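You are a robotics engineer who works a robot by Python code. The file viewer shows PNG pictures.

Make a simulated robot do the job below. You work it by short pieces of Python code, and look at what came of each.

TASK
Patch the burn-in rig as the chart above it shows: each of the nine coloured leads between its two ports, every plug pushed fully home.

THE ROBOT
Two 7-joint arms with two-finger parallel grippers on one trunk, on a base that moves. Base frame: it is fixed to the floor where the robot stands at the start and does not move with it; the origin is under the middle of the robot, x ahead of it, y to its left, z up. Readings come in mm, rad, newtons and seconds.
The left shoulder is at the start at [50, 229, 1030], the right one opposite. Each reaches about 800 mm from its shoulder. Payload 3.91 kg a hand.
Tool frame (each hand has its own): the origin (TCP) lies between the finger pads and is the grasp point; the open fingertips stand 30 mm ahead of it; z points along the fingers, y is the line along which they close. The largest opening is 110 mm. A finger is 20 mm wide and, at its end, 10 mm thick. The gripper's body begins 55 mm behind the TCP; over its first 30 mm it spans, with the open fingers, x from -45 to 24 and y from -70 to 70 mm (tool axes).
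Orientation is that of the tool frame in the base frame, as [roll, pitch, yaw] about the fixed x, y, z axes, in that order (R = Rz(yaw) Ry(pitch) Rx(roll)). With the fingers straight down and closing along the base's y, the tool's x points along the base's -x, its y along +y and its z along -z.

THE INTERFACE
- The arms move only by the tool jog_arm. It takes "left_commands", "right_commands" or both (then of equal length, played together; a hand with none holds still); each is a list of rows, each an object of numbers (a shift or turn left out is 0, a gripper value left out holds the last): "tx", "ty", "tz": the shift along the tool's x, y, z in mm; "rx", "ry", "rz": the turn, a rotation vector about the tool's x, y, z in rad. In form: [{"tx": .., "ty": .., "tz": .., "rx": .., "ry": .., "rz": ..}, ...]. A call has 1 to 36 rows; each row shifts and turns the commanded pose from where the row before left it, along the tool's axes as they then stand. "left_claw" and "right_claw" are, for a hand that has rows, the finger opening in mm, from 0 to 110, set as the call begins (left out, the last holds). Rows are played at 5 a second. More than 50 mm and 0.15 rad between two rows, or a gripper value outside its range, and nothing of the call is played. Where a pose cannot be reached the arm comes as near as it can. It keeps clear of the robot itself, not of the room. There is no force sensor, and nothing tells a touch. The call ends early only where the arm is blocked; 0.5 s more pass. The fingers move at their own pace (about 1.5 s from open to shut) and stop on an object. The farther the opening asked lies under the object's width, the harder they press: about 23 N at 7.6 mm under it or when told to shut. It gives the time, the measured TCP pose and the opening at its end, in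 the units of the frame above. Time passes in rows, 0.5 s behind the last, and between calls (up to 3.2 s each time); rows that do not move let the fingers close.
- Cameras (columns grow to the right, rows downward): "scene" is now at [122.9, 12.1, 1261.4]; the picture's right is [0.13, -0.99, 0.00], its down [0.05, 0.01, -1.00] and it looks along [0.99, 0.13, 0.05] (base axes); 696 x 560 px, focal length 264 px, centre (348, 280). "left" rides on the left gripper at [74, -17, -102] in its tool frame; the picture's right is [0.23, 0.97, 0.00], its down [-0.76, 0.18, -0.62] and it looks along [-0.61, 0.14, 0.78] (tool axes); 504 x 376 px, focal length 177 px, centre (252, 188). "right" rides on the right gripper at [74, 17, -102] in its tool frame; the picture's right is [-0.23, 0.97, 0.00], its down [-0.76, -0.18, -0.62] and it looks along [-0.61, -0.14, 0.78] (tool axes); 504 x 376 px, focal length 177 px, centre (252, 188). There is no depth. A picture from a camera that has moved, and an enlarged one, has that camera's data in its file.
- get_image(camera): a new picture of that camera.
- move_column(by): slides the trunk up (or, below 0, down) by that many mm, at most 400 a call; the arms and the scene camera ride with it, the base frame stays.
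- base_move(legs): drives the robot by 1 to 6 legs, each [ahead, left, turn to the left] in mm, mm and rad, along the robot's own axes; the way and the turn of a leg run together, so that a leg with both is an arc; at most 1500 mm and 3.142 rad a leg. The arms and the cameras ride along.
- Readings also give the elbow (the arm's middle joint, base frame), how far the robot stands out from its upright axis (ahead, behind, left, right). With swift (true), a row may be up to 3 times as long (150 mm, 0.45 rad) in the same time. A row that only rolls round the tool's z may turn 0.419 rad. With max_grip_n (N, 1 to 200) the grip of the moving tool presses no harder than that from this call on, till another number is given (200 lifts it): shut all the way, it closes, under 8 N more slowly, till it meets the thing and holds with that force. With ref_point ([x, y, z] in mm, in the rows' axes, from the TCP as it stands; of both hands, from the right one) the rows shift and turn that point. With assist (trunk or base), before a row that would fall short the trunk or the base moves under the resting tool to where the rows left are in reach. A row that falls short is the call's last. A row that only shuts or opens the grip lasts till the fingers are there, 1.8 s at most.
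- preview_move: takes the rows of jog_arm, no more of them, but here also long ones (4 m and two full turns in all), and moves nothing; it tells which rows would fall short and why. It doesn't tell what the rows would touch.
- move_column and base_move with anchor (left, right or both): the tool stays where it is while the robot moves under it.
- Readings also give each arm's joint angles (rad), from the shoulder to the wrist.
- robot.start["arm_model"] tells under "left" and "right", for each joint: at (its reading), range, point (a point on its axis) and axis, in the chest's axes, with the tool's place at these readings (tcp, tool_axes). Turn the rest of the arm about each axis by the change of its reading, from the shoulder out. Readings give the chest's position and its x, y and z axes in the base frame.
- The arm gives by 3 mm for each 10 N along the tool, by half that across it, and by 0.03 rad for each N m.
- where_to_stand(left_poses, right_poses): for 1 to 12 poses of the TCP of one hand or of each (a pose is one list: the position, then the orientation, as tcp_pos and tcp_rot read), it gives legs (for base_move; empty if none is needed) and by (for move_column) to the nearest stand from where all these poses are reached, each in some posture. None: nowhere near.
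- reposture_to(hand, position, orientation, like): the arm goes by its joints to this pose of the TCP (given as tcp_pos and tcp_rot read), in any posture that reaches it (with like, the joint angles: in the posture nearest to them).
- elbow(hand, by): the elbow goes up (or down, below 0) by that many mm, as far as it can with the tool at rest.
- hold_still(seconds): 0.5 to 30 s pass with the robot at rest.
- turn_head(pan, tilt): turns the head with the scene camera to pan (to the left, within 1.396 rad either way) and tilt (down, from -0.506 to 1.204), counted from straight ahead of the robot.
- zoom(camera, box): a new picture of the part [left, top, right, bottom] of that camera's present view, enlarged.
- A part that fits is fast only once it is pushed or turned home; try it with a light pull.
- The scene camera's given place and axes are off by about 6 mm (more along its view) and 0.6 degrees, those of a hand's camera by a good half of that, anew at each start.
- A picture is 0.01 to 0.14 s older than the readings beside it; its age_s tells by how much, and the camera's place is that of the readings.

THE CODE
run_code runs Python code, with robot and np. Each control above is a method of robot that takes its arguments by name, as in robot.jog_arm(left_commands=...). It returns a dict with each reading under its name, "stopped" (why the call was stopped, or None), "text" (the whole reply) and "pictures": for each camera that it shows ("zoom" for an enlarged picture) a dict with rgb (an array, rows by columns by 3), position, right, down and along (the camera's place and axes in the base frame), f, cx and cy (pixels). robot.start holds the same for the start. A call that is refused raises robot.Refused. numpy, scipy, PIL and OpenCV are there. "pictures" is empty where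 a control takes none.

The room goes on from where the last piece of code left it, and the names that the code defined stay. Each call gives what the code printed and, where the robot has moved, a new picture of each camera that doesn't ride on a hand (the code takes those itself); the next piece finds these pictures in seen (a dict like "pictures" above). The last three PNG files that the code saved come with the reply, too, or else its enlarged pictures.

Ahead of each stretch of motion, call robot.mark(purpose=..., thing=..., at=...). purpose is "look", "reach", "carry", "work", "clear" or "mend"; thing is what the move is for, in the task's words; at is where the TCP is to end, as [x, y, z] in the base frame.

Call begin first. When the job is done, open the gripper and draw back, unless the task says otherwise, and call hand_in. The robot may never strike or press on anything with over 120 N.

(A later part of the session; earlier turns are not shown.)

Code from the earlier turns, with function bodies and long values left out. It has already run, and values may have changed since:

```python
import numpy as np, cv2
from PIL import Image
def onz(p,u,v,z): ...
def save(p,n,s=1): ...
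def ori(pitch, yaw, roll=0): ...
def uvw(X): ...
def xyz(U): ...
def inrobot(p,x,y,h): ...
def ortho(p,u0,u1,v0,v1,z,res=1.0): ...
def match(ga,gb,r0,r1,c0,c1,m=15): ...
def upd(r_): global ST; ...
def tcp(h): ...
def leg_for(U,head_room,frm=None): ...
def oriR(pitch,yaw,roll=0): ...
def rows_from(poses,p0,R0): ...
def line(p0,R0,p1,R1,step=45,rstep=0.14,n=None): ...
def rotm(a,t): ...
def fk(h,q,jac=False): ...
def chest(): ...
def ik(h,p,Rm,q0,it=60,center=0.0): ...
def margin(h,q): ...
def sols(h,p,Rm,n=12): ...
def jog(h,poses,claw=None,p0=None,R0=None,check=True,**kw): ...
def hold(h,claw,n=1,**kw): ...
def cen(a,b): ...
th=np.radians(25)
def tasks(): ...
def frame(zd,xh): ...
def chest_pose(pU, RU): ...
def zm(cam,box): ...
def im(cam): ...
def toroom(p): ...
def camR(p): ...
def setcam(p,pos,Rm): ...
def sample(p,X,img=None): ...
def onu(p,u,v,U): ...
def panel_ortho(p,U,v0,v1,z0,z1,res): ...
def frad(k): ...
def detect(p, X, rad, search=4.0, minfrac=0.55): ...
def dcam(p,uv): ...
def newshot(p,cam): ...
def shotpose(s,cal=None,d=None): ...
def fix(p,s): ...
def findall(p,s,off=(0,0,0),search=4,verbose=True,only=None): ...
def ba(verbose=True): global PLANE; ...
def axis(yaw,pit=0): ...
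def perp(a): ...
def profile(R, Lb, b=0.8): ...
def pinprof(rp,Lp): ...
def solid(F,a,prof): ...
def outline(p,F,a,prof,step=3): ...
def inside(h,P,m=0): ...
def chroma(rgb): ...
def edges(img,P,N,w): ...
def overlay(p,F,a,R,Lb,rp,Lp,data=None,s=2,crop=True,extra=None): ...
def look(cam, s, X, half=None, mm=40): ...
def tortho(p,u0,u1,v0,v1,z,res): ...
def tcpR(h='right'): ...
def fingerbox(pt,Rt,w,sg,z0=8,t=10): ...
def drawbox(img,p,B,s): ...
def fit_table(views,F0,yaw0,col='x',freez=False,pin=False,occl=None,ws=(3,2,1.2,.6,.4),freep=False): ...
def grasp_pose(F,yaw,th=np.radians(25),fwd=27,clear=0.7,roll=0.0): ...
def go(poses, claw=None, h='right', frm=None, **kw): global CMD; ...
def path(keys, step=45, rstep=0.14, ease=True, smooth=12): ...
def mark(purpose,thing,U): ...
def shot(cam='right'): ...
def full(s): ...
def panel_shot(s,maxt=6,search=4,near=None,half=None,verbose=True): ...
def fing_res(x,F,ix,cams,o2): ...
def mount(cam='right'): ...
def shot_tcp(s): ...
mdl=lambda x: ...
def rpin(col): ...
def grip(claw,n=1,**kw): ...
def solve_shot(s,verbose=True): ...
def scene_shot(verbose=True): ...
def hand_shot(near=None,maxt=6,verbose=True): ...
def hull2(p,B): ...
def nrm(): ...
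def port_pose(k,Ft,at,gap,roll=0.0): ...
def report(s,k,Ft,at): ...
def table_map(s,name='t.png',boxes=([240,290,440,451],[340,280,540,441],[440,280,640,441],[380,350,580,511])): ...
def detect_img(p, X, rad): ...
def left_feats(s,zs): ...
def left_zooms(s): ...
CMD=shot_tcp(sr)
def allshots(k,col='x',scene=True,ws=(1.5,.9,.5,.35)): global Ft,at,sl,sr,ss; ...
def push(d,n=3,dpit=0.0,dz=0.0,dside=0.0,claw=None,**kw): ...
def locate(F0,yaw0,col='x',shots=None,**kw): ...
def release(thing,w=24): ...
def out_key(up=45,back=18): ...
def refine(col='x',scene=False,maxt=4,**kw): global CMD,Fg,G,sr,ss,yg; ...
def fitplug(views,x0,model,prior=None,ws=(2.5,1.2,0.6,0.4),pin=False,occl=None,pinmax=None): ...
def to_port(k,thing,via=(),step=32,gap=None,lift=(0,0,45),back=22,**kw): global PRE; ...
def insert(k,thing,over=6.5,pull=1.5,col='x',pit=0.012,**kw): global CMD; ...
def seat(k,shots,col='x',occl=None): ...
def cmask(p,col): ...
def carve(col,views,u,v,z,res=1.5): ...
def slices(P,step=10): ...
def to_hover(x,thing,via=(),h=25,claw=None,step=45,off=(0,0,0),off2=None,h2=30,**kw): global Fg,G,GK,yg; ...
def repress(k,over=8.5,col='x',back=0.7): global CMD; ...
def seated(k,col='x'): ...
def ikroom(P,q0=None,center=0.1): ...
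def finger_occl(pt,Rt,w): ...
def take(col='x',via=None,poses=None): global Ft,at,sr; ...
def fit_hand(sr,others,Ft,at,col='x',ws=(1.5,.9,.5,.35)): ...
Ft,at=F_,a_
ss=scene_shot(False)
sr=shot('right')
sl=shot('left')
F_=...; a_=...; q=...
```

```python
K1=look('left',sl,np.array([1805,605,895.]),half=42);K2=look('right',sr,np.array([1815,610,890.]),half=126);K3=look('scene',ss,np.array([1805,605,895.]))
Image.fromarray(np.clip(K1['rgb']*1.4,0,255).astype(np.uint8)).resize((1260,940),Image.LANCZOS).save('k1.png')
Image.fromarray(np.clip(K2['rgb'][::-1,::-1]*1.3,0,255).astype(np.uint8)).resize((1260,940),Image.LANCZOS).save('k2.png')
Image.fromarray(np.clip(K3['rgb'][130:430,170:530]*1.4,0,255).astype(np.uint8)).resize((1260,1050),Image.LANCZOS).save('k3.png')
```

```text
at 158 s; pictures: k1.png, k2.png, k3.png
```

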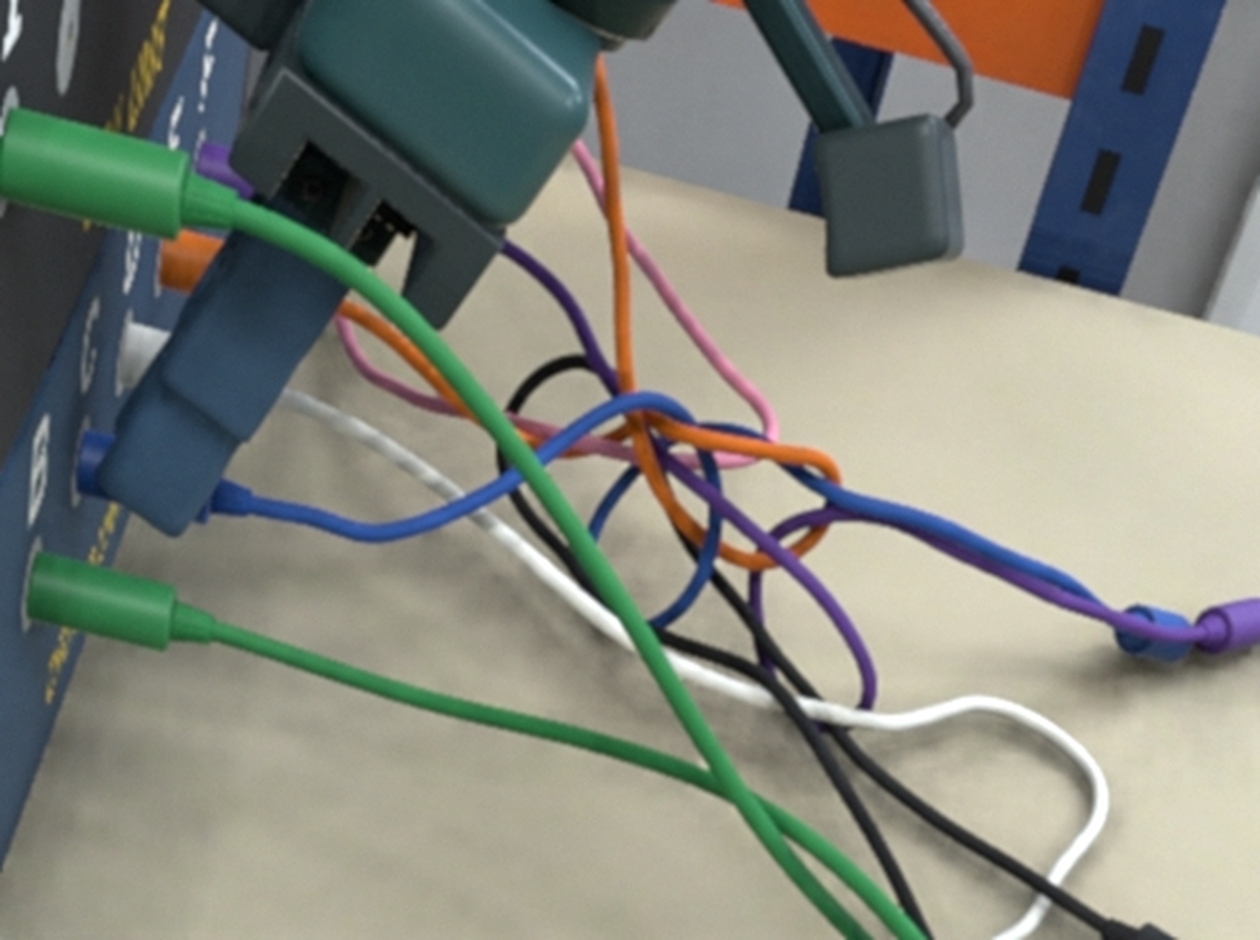

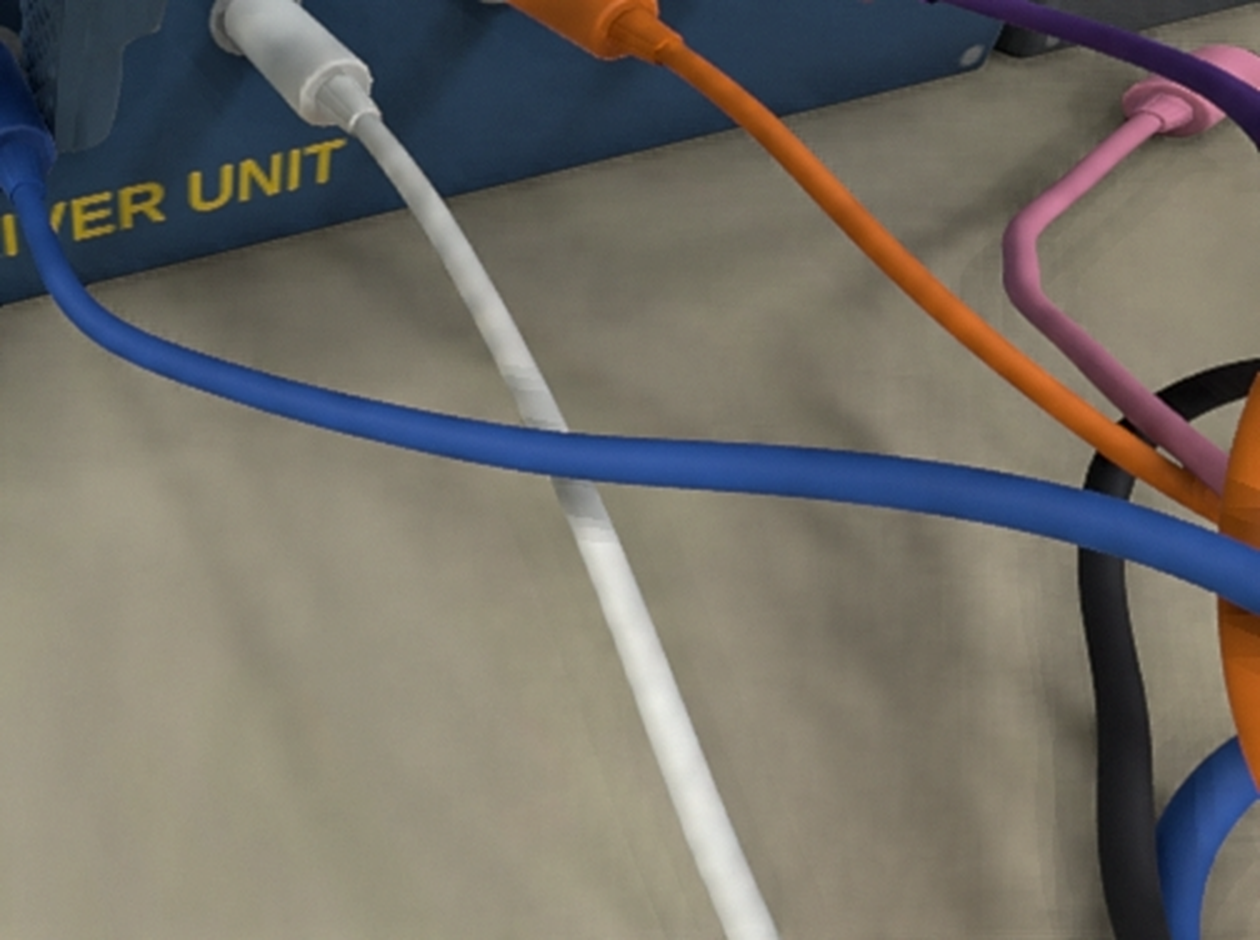

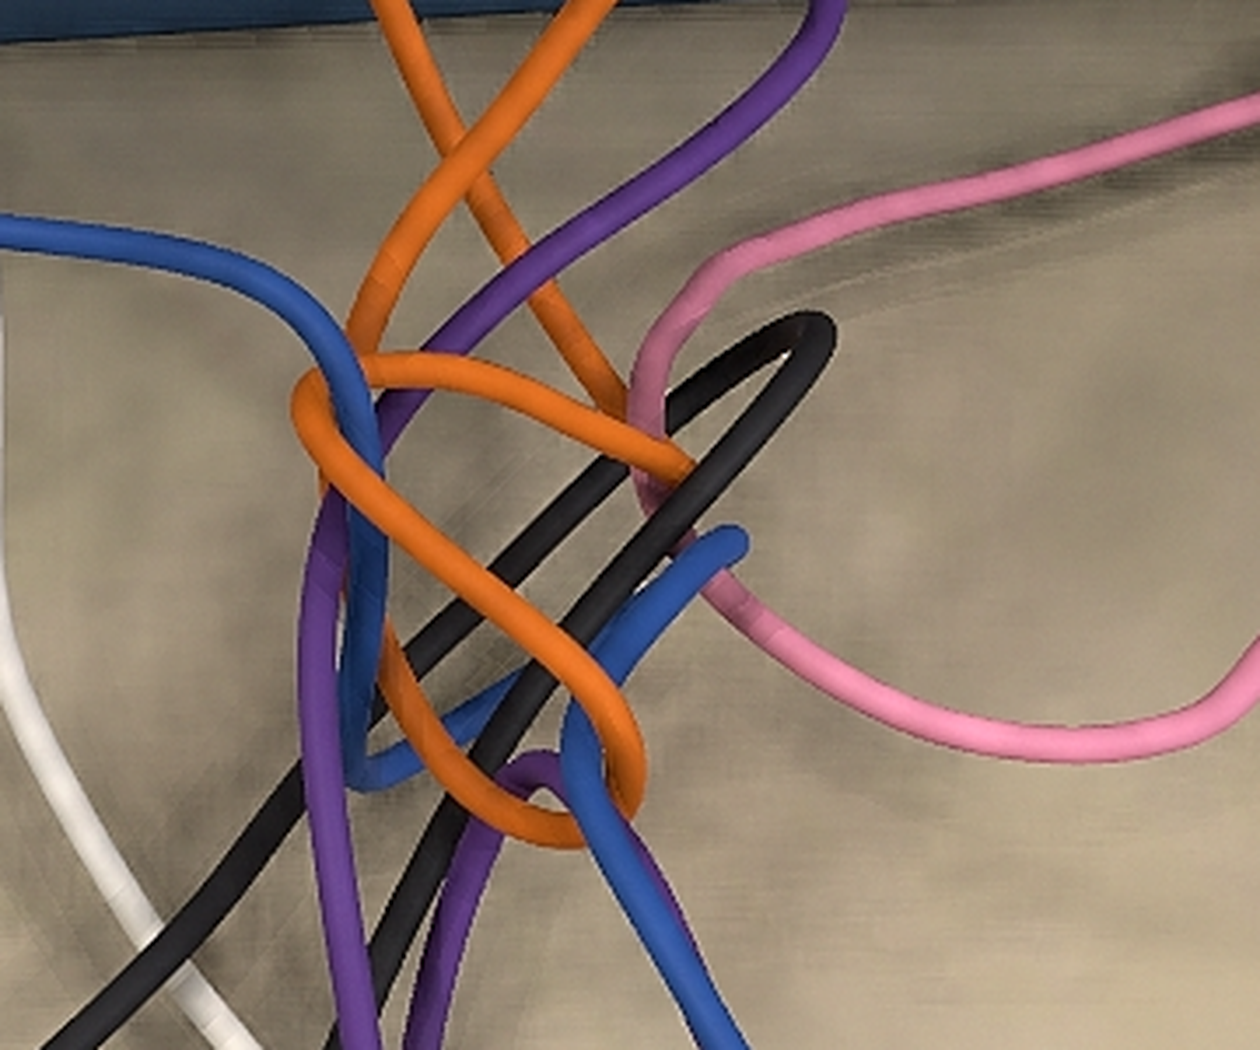

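```python
import inspect
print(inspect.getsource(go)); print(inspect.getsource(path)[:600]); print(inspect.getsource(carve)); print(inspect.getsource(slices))
ss=scene_shot(False);O=table_map(ss)
save(look('scene',ss,np.array([1800,600,890.]),half=70),'a.png',1.6)
save(look('scene',ss,np.array([1800,720,900.]),half=200),'b.png',1.8)
```

```text
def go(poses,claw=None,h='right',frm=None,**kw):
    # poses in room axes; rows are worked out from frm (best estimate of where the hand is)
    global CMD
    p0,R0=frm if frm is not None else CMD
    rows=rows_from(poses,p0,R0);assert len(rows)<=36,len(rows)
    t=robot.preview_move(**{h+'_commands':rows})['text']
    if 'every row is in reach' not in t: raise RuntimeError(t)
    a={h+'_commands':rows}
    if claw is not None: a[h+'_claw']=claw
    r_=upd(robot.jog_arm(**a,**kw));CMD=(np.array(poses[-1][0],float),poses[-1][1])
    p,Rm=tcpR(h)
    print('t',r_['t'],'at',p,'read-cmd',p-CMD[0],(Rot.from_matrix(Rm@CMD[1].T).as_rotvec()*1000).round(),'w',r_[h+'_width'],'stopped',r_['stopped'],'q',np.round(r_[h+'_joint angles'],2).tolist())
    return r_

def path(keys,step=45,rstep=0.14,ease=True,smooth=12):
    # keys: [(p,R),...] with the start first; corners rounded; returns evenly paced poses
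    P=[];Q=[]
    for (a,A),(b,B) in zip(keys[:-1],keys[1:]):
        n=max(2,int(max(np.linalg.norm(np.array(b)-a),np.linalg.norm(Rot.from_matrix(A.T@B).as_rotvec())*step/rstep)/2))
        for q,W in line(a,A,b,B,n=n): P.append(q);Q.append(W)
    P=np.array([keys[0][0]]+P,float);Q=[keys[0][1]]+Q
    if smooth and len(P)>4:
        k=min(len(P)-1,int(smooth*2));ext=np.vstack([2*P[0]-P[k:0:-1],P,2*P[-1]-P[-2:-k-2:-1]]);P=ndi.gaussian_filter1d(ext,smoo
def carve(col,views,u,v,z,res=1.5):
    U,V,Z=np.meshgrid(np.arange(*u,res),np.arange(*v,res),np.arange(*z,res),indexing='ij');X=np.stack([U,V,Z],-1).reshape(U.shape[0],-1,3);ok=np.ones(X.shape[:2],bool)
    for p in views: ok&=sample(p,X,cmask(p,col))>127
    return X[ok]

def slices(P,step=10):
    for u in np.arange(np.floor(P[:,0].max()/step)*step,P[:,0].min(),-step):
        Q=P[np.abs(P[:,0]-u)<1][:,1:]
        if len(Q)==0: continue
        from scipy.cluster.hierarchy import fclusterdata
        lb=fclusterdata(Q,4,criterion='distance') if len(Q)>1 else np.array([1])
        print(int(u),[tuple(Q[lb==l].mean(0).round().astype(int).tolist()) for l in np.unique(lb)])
at 158 s; pictures: t.png, a.png, b.png
```

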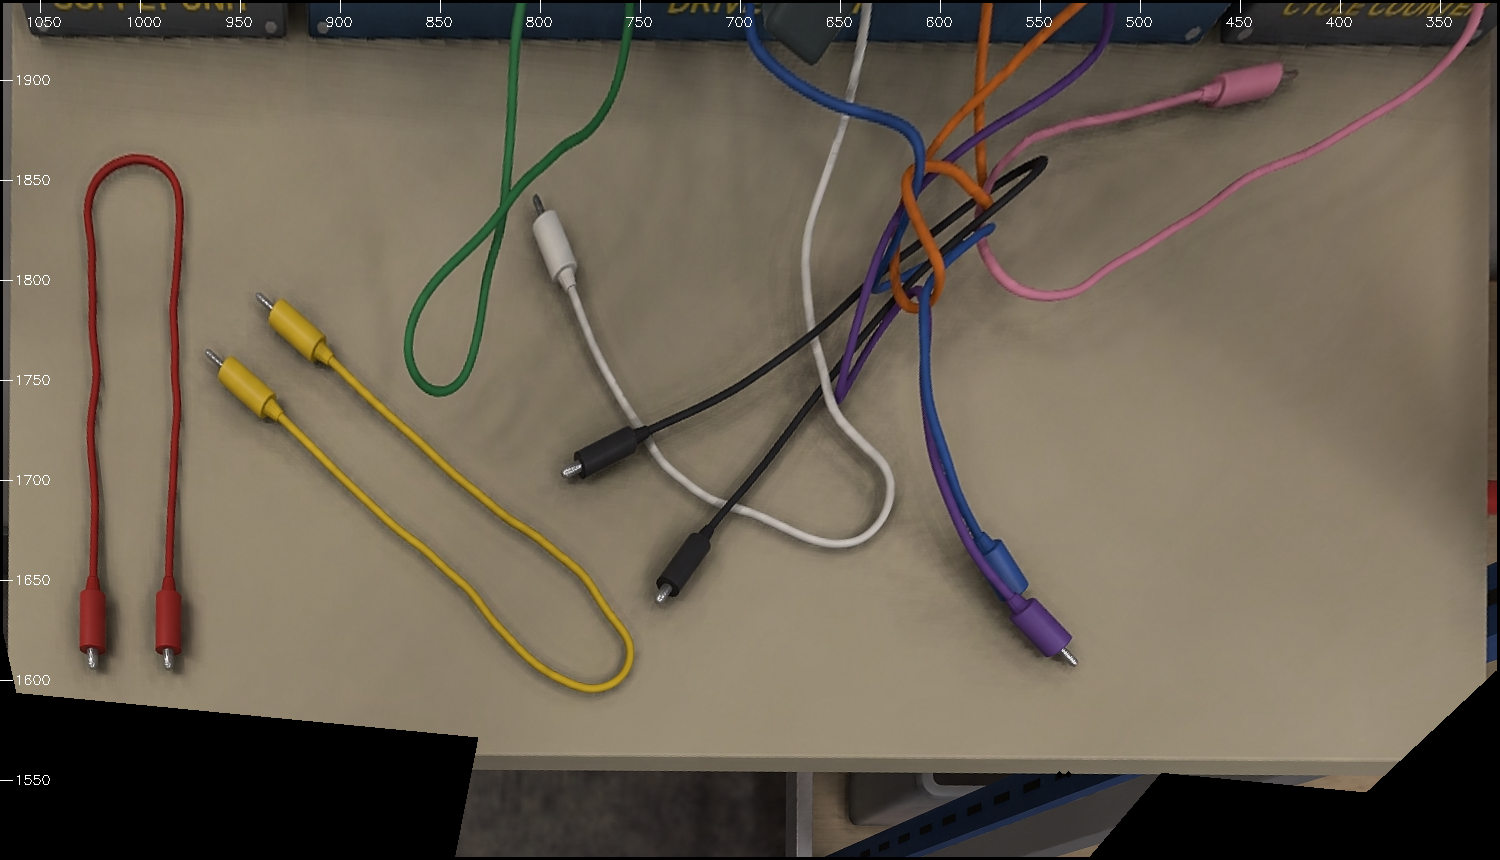

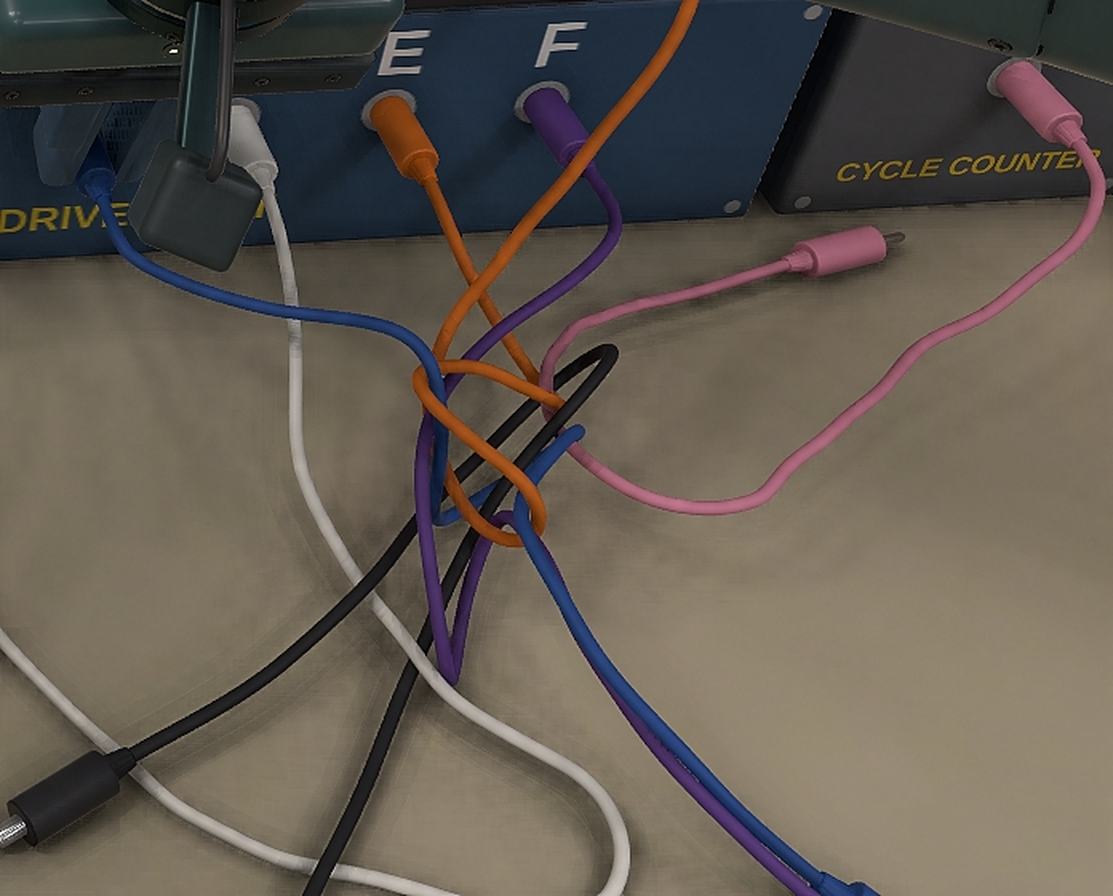

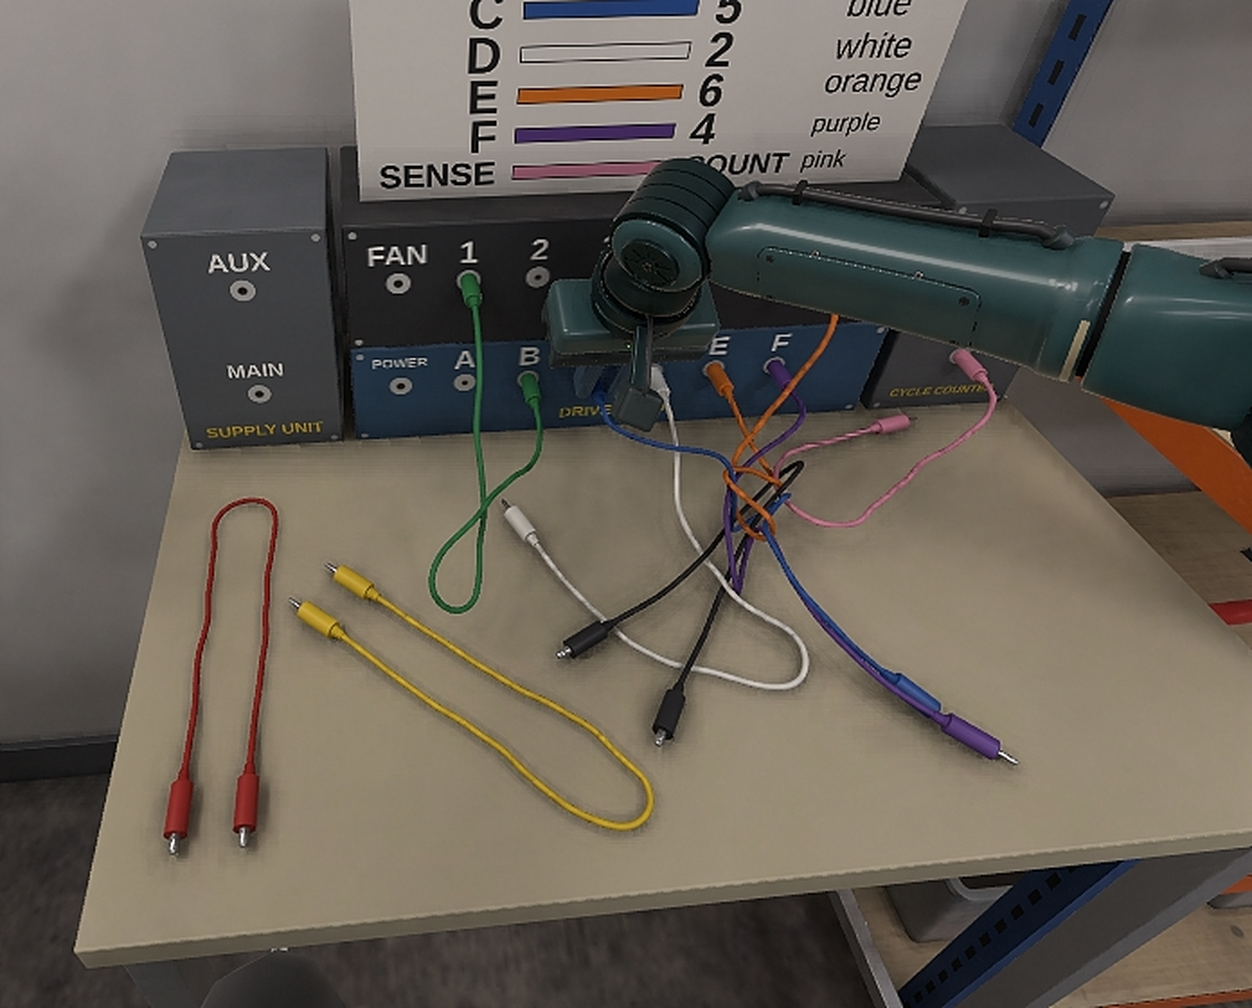

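```python
X=np.array([1810,600,890.])
save(look('scene',ss,X,half=36),'a.png',1.8)
save(look('left',sl,X,half=42),'b.png',2.4)
save(im('right'),'c.png',2.2)
```

```text
at 158 s; pictures: a.png, b.png, c.png
```

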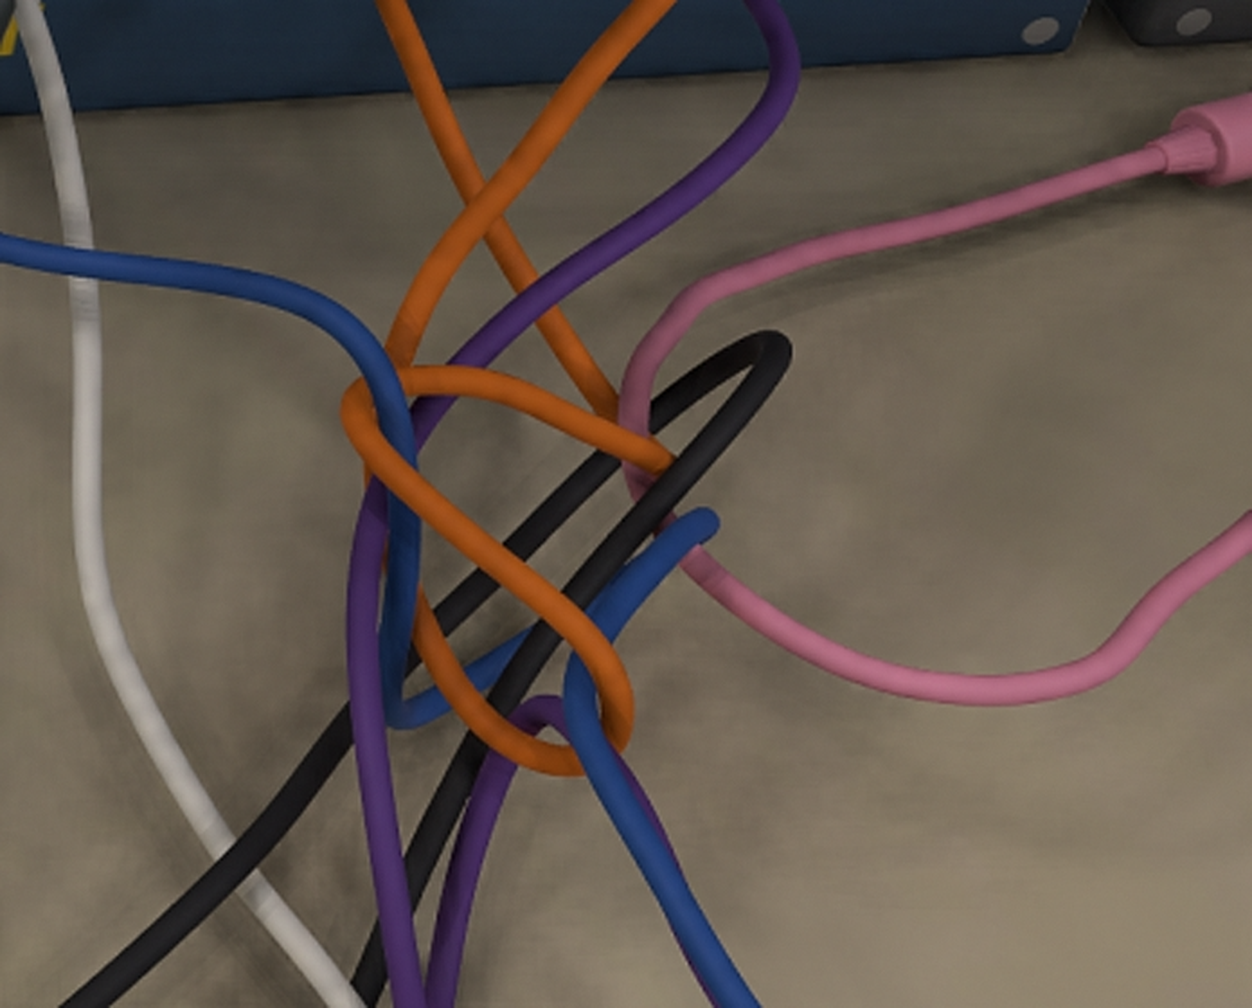

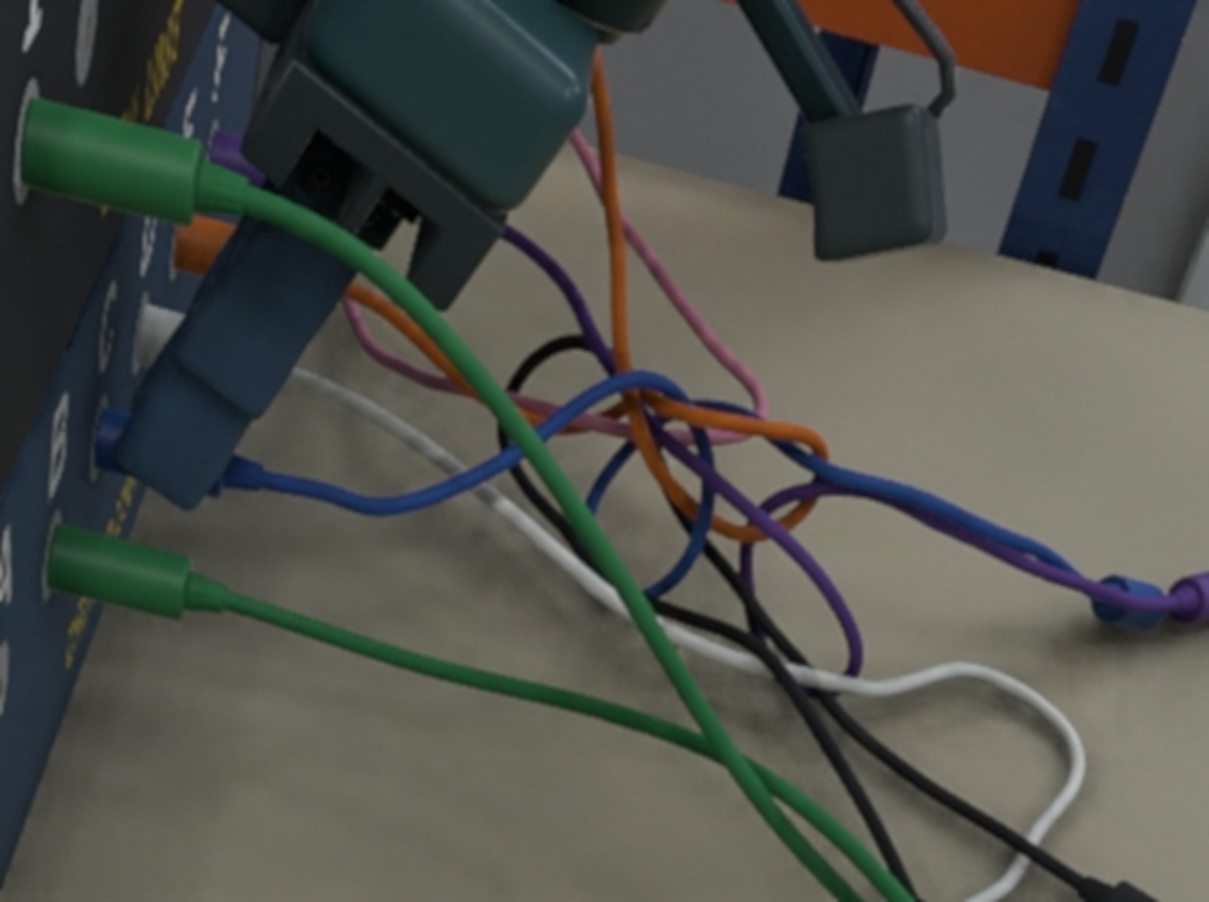

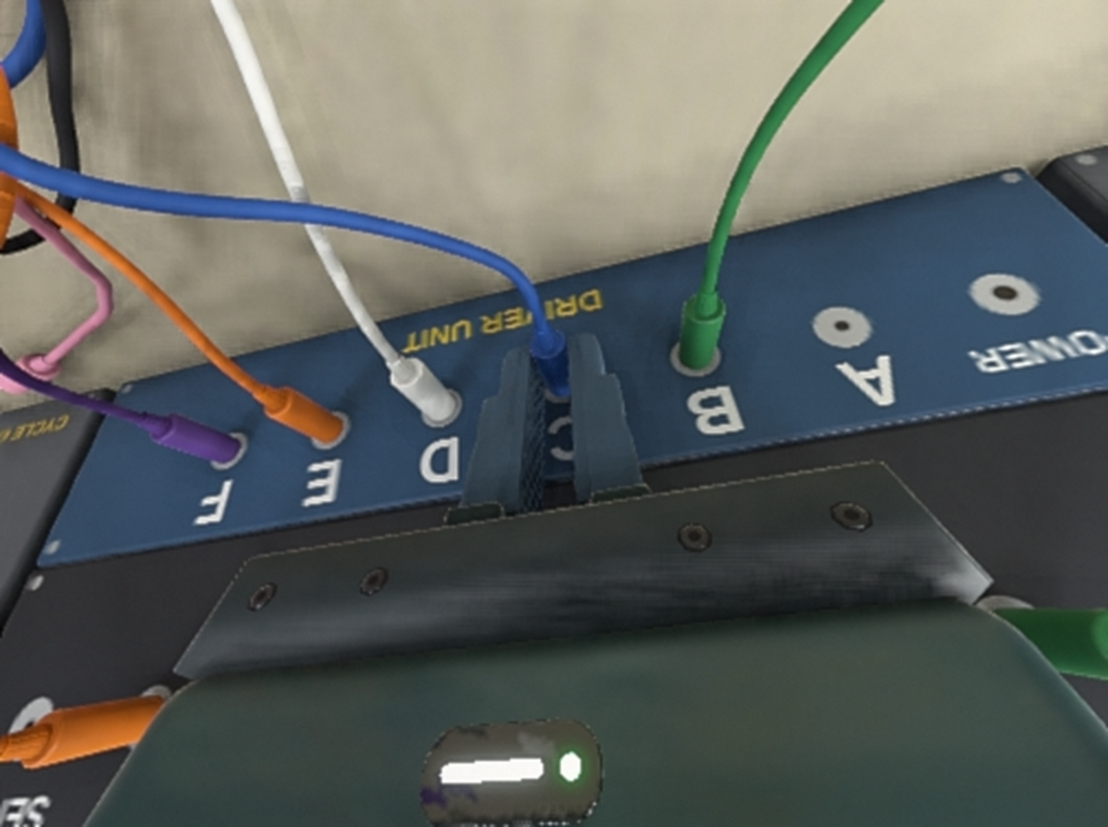

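```python
X=np.array([1830,560,910.])
va=look('scene',ss,X,half=75);vb=look('left',sl,X,half=55)
for col in ['black','pink','purple','orange','blue']:
    try:
        P=carve(col,[va,vb],(1740,1915),(380,660),(860,1030))
        print(col,len(P));slices(P,10)
        globals()['PC_'+col]=P
    except Exception as e: print(col,e)
save(va,'a.png',1.5);save(vb,'b.png',2)
```

```text
black 191718
1910 [(572, 927), (576, 932), (560, 936), (544, 924), (538, 937), (533, 958), (535, 948), (539, 916), (531, 936), (526, 960), (478, 944), (478, 930), (406, 892), (508, 961), (442, 874), (446, 875), (450, 876), (479, 940), (479, 948), (569, 1006), (380, 920), (478, 953), (527, 950), (566, 956), (615, 947), (618, 950), (629, 952), (606, 924), (628, 929), (652, 875)]
1900 [(616, 884), (610, 881), (454, 895), (444, 904), (443, 881), (426, 870), (388, 983), (624, 948), (620, 954), (628, 957), (628, 966), (539, 969), (539, 983), (485, 960), (486, 956), (623, 971), (461, 1000), (532, 970), (570, 971), (433, 993), (418, 990), (406, 988), (410, 989), (542, 932), (547, 940), (550, 934), (548, 916), (579, 935), (566, 944)]
1890 [(444, 866), (509, 893), (473, 900), (437, 881), (579, 893), (598, 900), (384, 988), (535, 1002), (652, 1004), (656, 1006), (398, 991), (404, 992), (420, 996), (653, 960), (649, 972), (638, 953), (622, 947), (586, 943), (558, 941), (551, 937), (554, 928)]
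1880 [(494, 990), (476, 1002), (654, 971), (638, 948), (644, 954), (617, 940), (622, 947), (624, 952), (628, 956), (624, 929), (563, 934), (562, 940), (576, 922), (574, 928), (568, 918), (566, 924), (458, 874), (538, 903), (488, 908), (514, 908), (478, 893), (448, 892)]
1870 [(463, 990), (488, 994), (474, 1011), (620, 942), (622, 947), (628, 957), (624, 952), (657, 975), (648, 961), (641, 953), (503, 914), (531, 912), (520, 918), (580, 934), (574, 929), (569, 944), (588, 948), (560, 918), (501, 880), (465, 884), (456, 899)]
1860 [(412, 954), (413, 966), (558, 1010), (591, 1008), (628, 1018), (607, 1020), (608, 1030), (522, 1000), (521, 996), (602, 1029), (575, 1023), (551, 1018), (464, 1007), (380, 977), (487, 986), (487, 977), (454, 964), (452, 980), (509, 890), (477, 894), (495, 893), (521, 887), (525, 922), (549, 921), (534, 921), (630, 959), (567, 923), (586, 928), (578, 922), (586, 922), (581, 940), (600, 920), (591, 935), (616, 929), (625, 935), (624, 944), (612, 923), (620, 936), (652, 968), (654, 971), (639, 950), (644, 958), (647, 962)]
1850 [(491, 903), (505, 904), (516, 902), (638, 1023), (652, 1020), (659, 1014), (440, 948), (436, 946), (486, 961), (444, 950), (529, 994), (494, 982), (486, 971), (426, 942), (412, 939), (422, 962), (418, 952), (463, 1014), (478, 1005), (570, 1005), (576, 1007), (572, 996), (578, 1000), (581, 989), (561, 930), (601, 940), (592, 941), (577, 932), (591, 932), (645, 959), (628, 948), (633, 947), (624, 942), (632, 956)]
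1840 [(641, 976), (658, 978), (594, 958), (601, 960), (585, 986), (579, 1003), (582, 994), (586, 1002), (587, 998), (588, 994), (537, 989), (441, 940), (466, 947), (496, 956), (489, 954), (471, 1014), (444, 955), (449, 956), (435, 952), (423, 950), (430, 964), (519, 964), (536, 972), (498, 984), (457, 996), (546, 1022), (535, 981), (494, 970), (424, 972), (432, 974), (438, 976), (538, 1002), (570, 1026), (622, 1027), (616, 1012), (554, 941), (491, 916)]
1830 [(572, 898), (592, 874), (579, 868), (572, 864), (432, 950), (501, 962), (448, 960), (458, 964), (478, 997), (545, 1018), (600, 994), (592, 995), (588, 1006), (590, 1001), (592, 1018), (593, 1012), (594, 1007), (586, 1018), (596, 986), (624, 995), (618, 1019), (624, 1012), (659, 1012)]
1820 [(580, 906), (593, 866), (606, 872), (516, 969), (492, 999), (598, 1011), (599, 1006), (606, 1007), (604, 1013), (608, 1001), (602, 1000), (600, 1023), (593, 1028), (599, 1030), (594, 1019)]
1810 [(619, 871), (606, 864), (632, 878), (605, 1016), (610, 1020), (600, 1030), (602, 1025), (432, 999), (462, 992), (534, 1022), (518, 997), (528, 1026), (534, 1028), (496, 1022), (510, 1026), (454, 1022), (497, 1030), (490, 1028), (485, 1030)]
1800 [(614, 907), (599, 908), (553, 999), (556, 996), (566, 998), (546, 985), (528, 994), (524, 988), (474, 1012), (520, 1008), (520, 992), (442, 1004), (611, 1028), (617, 1030), (617, 1014)]
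1790 [(623, 1026), (629, 1028), (574, 995), (568, 989), (548, 990), (560, 992), (559, 988), (536, 988), (453, 1015), (463, 1020), (481, 1024), (495, 997), (477, 993), (568, 1014), (529, 1006), (545, 1009), (562, 1013), (575, 1016), (518, 1002), (606, 989), (618, 992), (641, 998), (645, 874), (627, 910), (614, 914)]
1780 [(652, 877), (631, 866), (654, 997), (634, 1024), (555, 1007), (521, 999), (539, 1003), (569, 1010), (580, 1012), (600, 998), (569, 974)]
1770 [(577, 1006), (591, 1008), (604, 1012), (646, 922), (658, 890), (640, 870), (638, 891), (638, 881), (620, 960), (644, 984), (654, 972)]
1760 [(647, 876), (642, 869), (629, 970), (568, 997)]
1750 [(635, 973), (654, 868)]
pink 1818
1880 [(519, 868)]
1870 [(541, 874)]
1860 [(560, 880)]
1830 [(590, 893), (448, 908), (515, 931)]
1810 [(490, 903), (587, 936), (600, 896)]
1800 [(610, 936), (508, 900), (526, 861)]
1790 [(525, 898), (534, 878), (541, 872), (618, 931), (599, 898)]
1780 [(541, 897), (582, 892), (610, 912)]
1770 [(565, 896), (594, 906)]
purple 771
1910 [(563, 921)]
1840 [(580, 927)]
1830 [(594, 927)]
1820 [(615, 923)]
1800 [(638, 924)]
1790 [(650, 916)]
1780 [(654, 912), (617, 898), (626, 1006)]
1770 [(657, 910), (651, 892), (631, 897), (635, 886), (641, 904)]
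1760 [(617, 886), (658, 903), (639, 910), (642, 896)]
1750 [(631, 909), (648, 892), (658, 896)]
orange 3196
1880 [(579, 904), (611, 918)]
1870 [(588, 905), (611, 915)]
1860 [(604, 906)]
1850 [(606, 900)]
1830 [(596, 892), (627, 906), (604, 973), (654, 987)]
1820 [(624, 950), (637, 954)]
1810 [(612, 1006), (633, 916), (615, 920), (609, 905)]
1800 [(617, 1022), (607, 909), (641, 910), (650, 926)]
1790 [(630, 1018), (617, 890), (653, 929)]
1780 [(635, 1029), (639, 1017), (648, 926), (640, 896)]
1770 [(650, 1017), (646, 1027), (633, 893), (639, 923)]
1760 [(657, 1026), (632, 919), (638, 905)]
blue 1172
1870 [(626, 873)]
1860 [(656, 890), (612, 868)]
1850 [(616, 876)]
1840 [(623, 887)]
1820 [(650, 924)]
1810 [(652, 932)]
1800 [(648, 930)]
1790 [(635, 875)]
1780 [(616, 880)]
1760 [(648, 920), (635, 915)]
1750 [(659, 924), (637, 914)]
at 158 s; pictures: a.png, b.png
```

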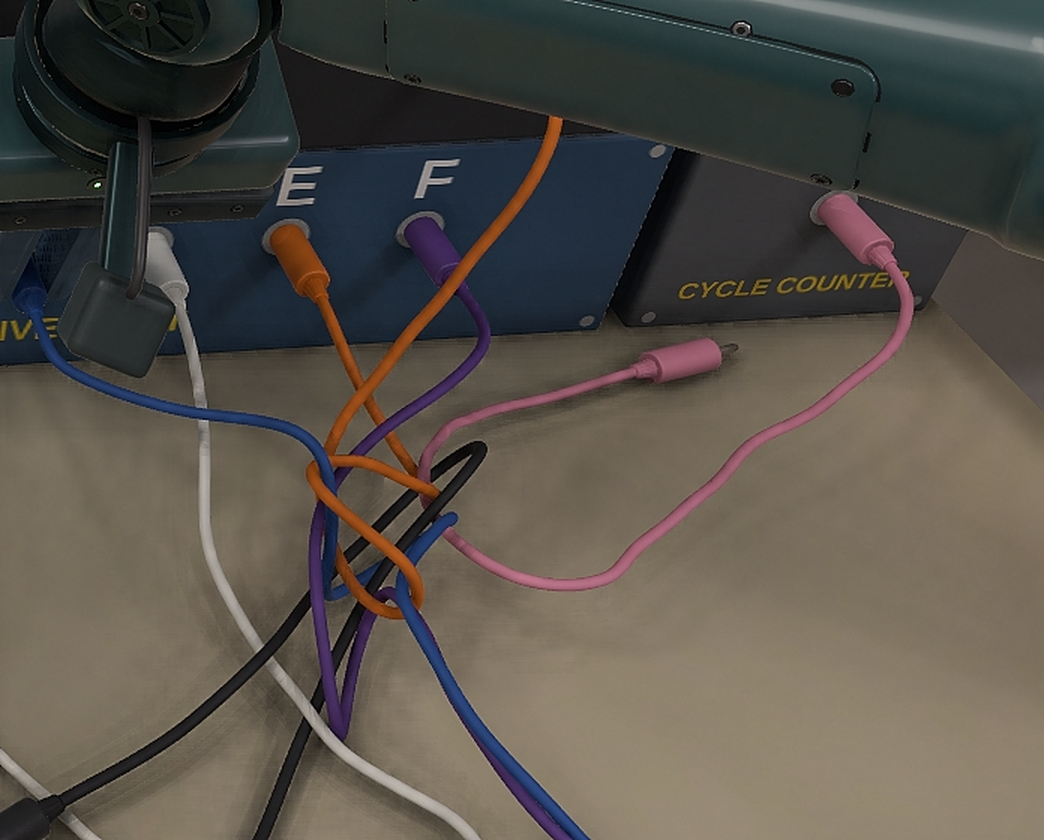

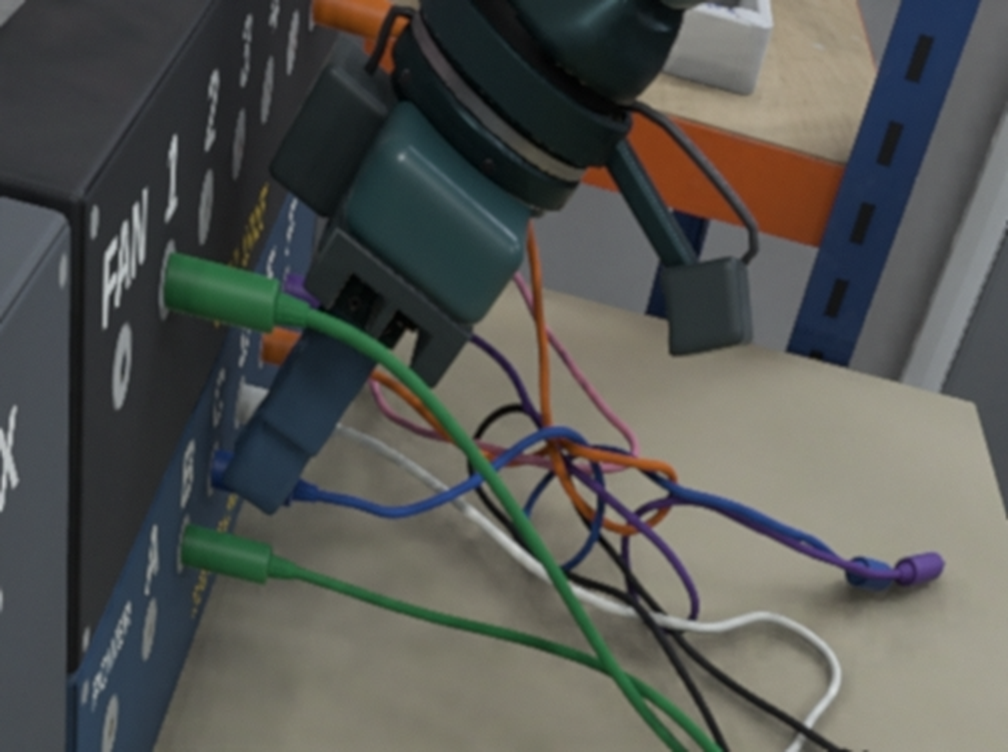

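```python
P=PC_black;P=P[(P[:,0]>1780)&(P[:,0]<1850)&(P[:,1]>550)&(P[:,1]<620)&(P[:,2]<916)]
from scipy.cluster.hierarchy import fclusterdata
for z in range(862,916,4):
    Q=P[np.abs(P[:,2]-z)<1][:,:2]
    if len(Q)>1:
        lb=fclusterdata(Q,3,criterion='distance');print(z,[(tuple(Q[lb==l].mean(0).round().astype(int).tolist()),int((lb==l).sum())) for l in np.unique(lb)])
fs=fix(im('scene'),ss);fl=fix(im('left'),sl)
save(fs,'a.png',2);save(fl,'b.png',2.5)
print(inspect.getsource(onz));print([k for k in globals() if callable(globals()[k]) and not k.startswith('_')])
```

```text
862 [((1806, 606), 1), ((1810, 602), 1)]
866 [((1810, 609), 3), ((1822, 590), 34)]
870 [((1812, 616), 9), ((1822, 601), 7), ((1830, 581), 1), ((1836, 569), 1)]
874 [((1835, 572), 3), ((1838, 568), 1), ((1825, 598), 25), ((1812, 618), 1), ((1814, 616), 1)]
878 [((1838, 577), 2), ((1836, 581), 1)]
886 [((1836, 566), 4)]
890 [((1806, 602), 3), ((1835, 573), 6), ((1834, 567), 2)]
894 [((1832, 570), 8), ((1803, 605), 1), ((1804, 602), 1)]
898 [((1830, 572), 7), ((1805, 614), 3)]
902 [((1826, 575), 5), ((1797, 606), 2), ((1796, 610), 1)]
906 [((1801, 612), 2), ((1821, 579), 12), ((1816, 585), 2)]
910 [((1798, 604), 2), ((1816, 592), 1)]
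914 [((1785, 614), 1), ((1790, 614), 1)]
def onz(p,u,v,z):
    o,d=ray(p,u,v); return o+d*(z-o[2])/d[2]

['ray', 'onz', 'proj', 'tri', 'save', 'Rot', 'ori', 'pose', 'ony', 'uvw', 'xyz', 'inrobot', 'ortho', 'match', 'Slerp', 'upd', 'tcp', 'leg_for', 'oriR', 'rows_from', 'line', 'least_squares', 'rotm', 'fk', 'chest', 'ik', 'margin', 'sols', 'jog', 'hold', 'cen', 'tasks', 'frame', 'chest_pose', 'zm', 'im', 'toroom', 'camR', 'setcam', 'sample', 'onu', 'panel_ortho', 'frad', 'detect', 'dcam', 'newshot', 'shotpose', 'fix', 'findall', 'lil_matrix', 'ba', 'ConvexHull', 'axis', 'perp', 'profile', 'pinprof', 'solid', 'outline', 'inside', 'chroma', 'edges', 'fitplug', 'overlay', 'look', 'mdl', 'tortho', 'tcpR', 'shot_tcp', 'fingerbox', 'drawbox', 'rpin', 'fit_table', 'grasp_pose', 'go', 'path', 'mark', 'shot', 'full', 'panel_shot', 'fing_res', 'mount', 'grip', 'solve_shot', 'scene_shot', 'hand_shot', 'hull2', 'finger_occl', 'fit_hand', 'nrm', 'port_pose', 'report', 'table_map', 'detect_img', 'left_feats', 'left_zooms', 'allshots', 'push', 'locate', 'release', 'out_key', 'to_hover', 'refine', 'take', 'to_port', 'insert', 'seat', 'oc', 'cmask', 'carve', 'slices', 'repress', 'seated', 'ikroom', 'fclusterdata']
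at 158 s; pictures: a.png, b.png
```

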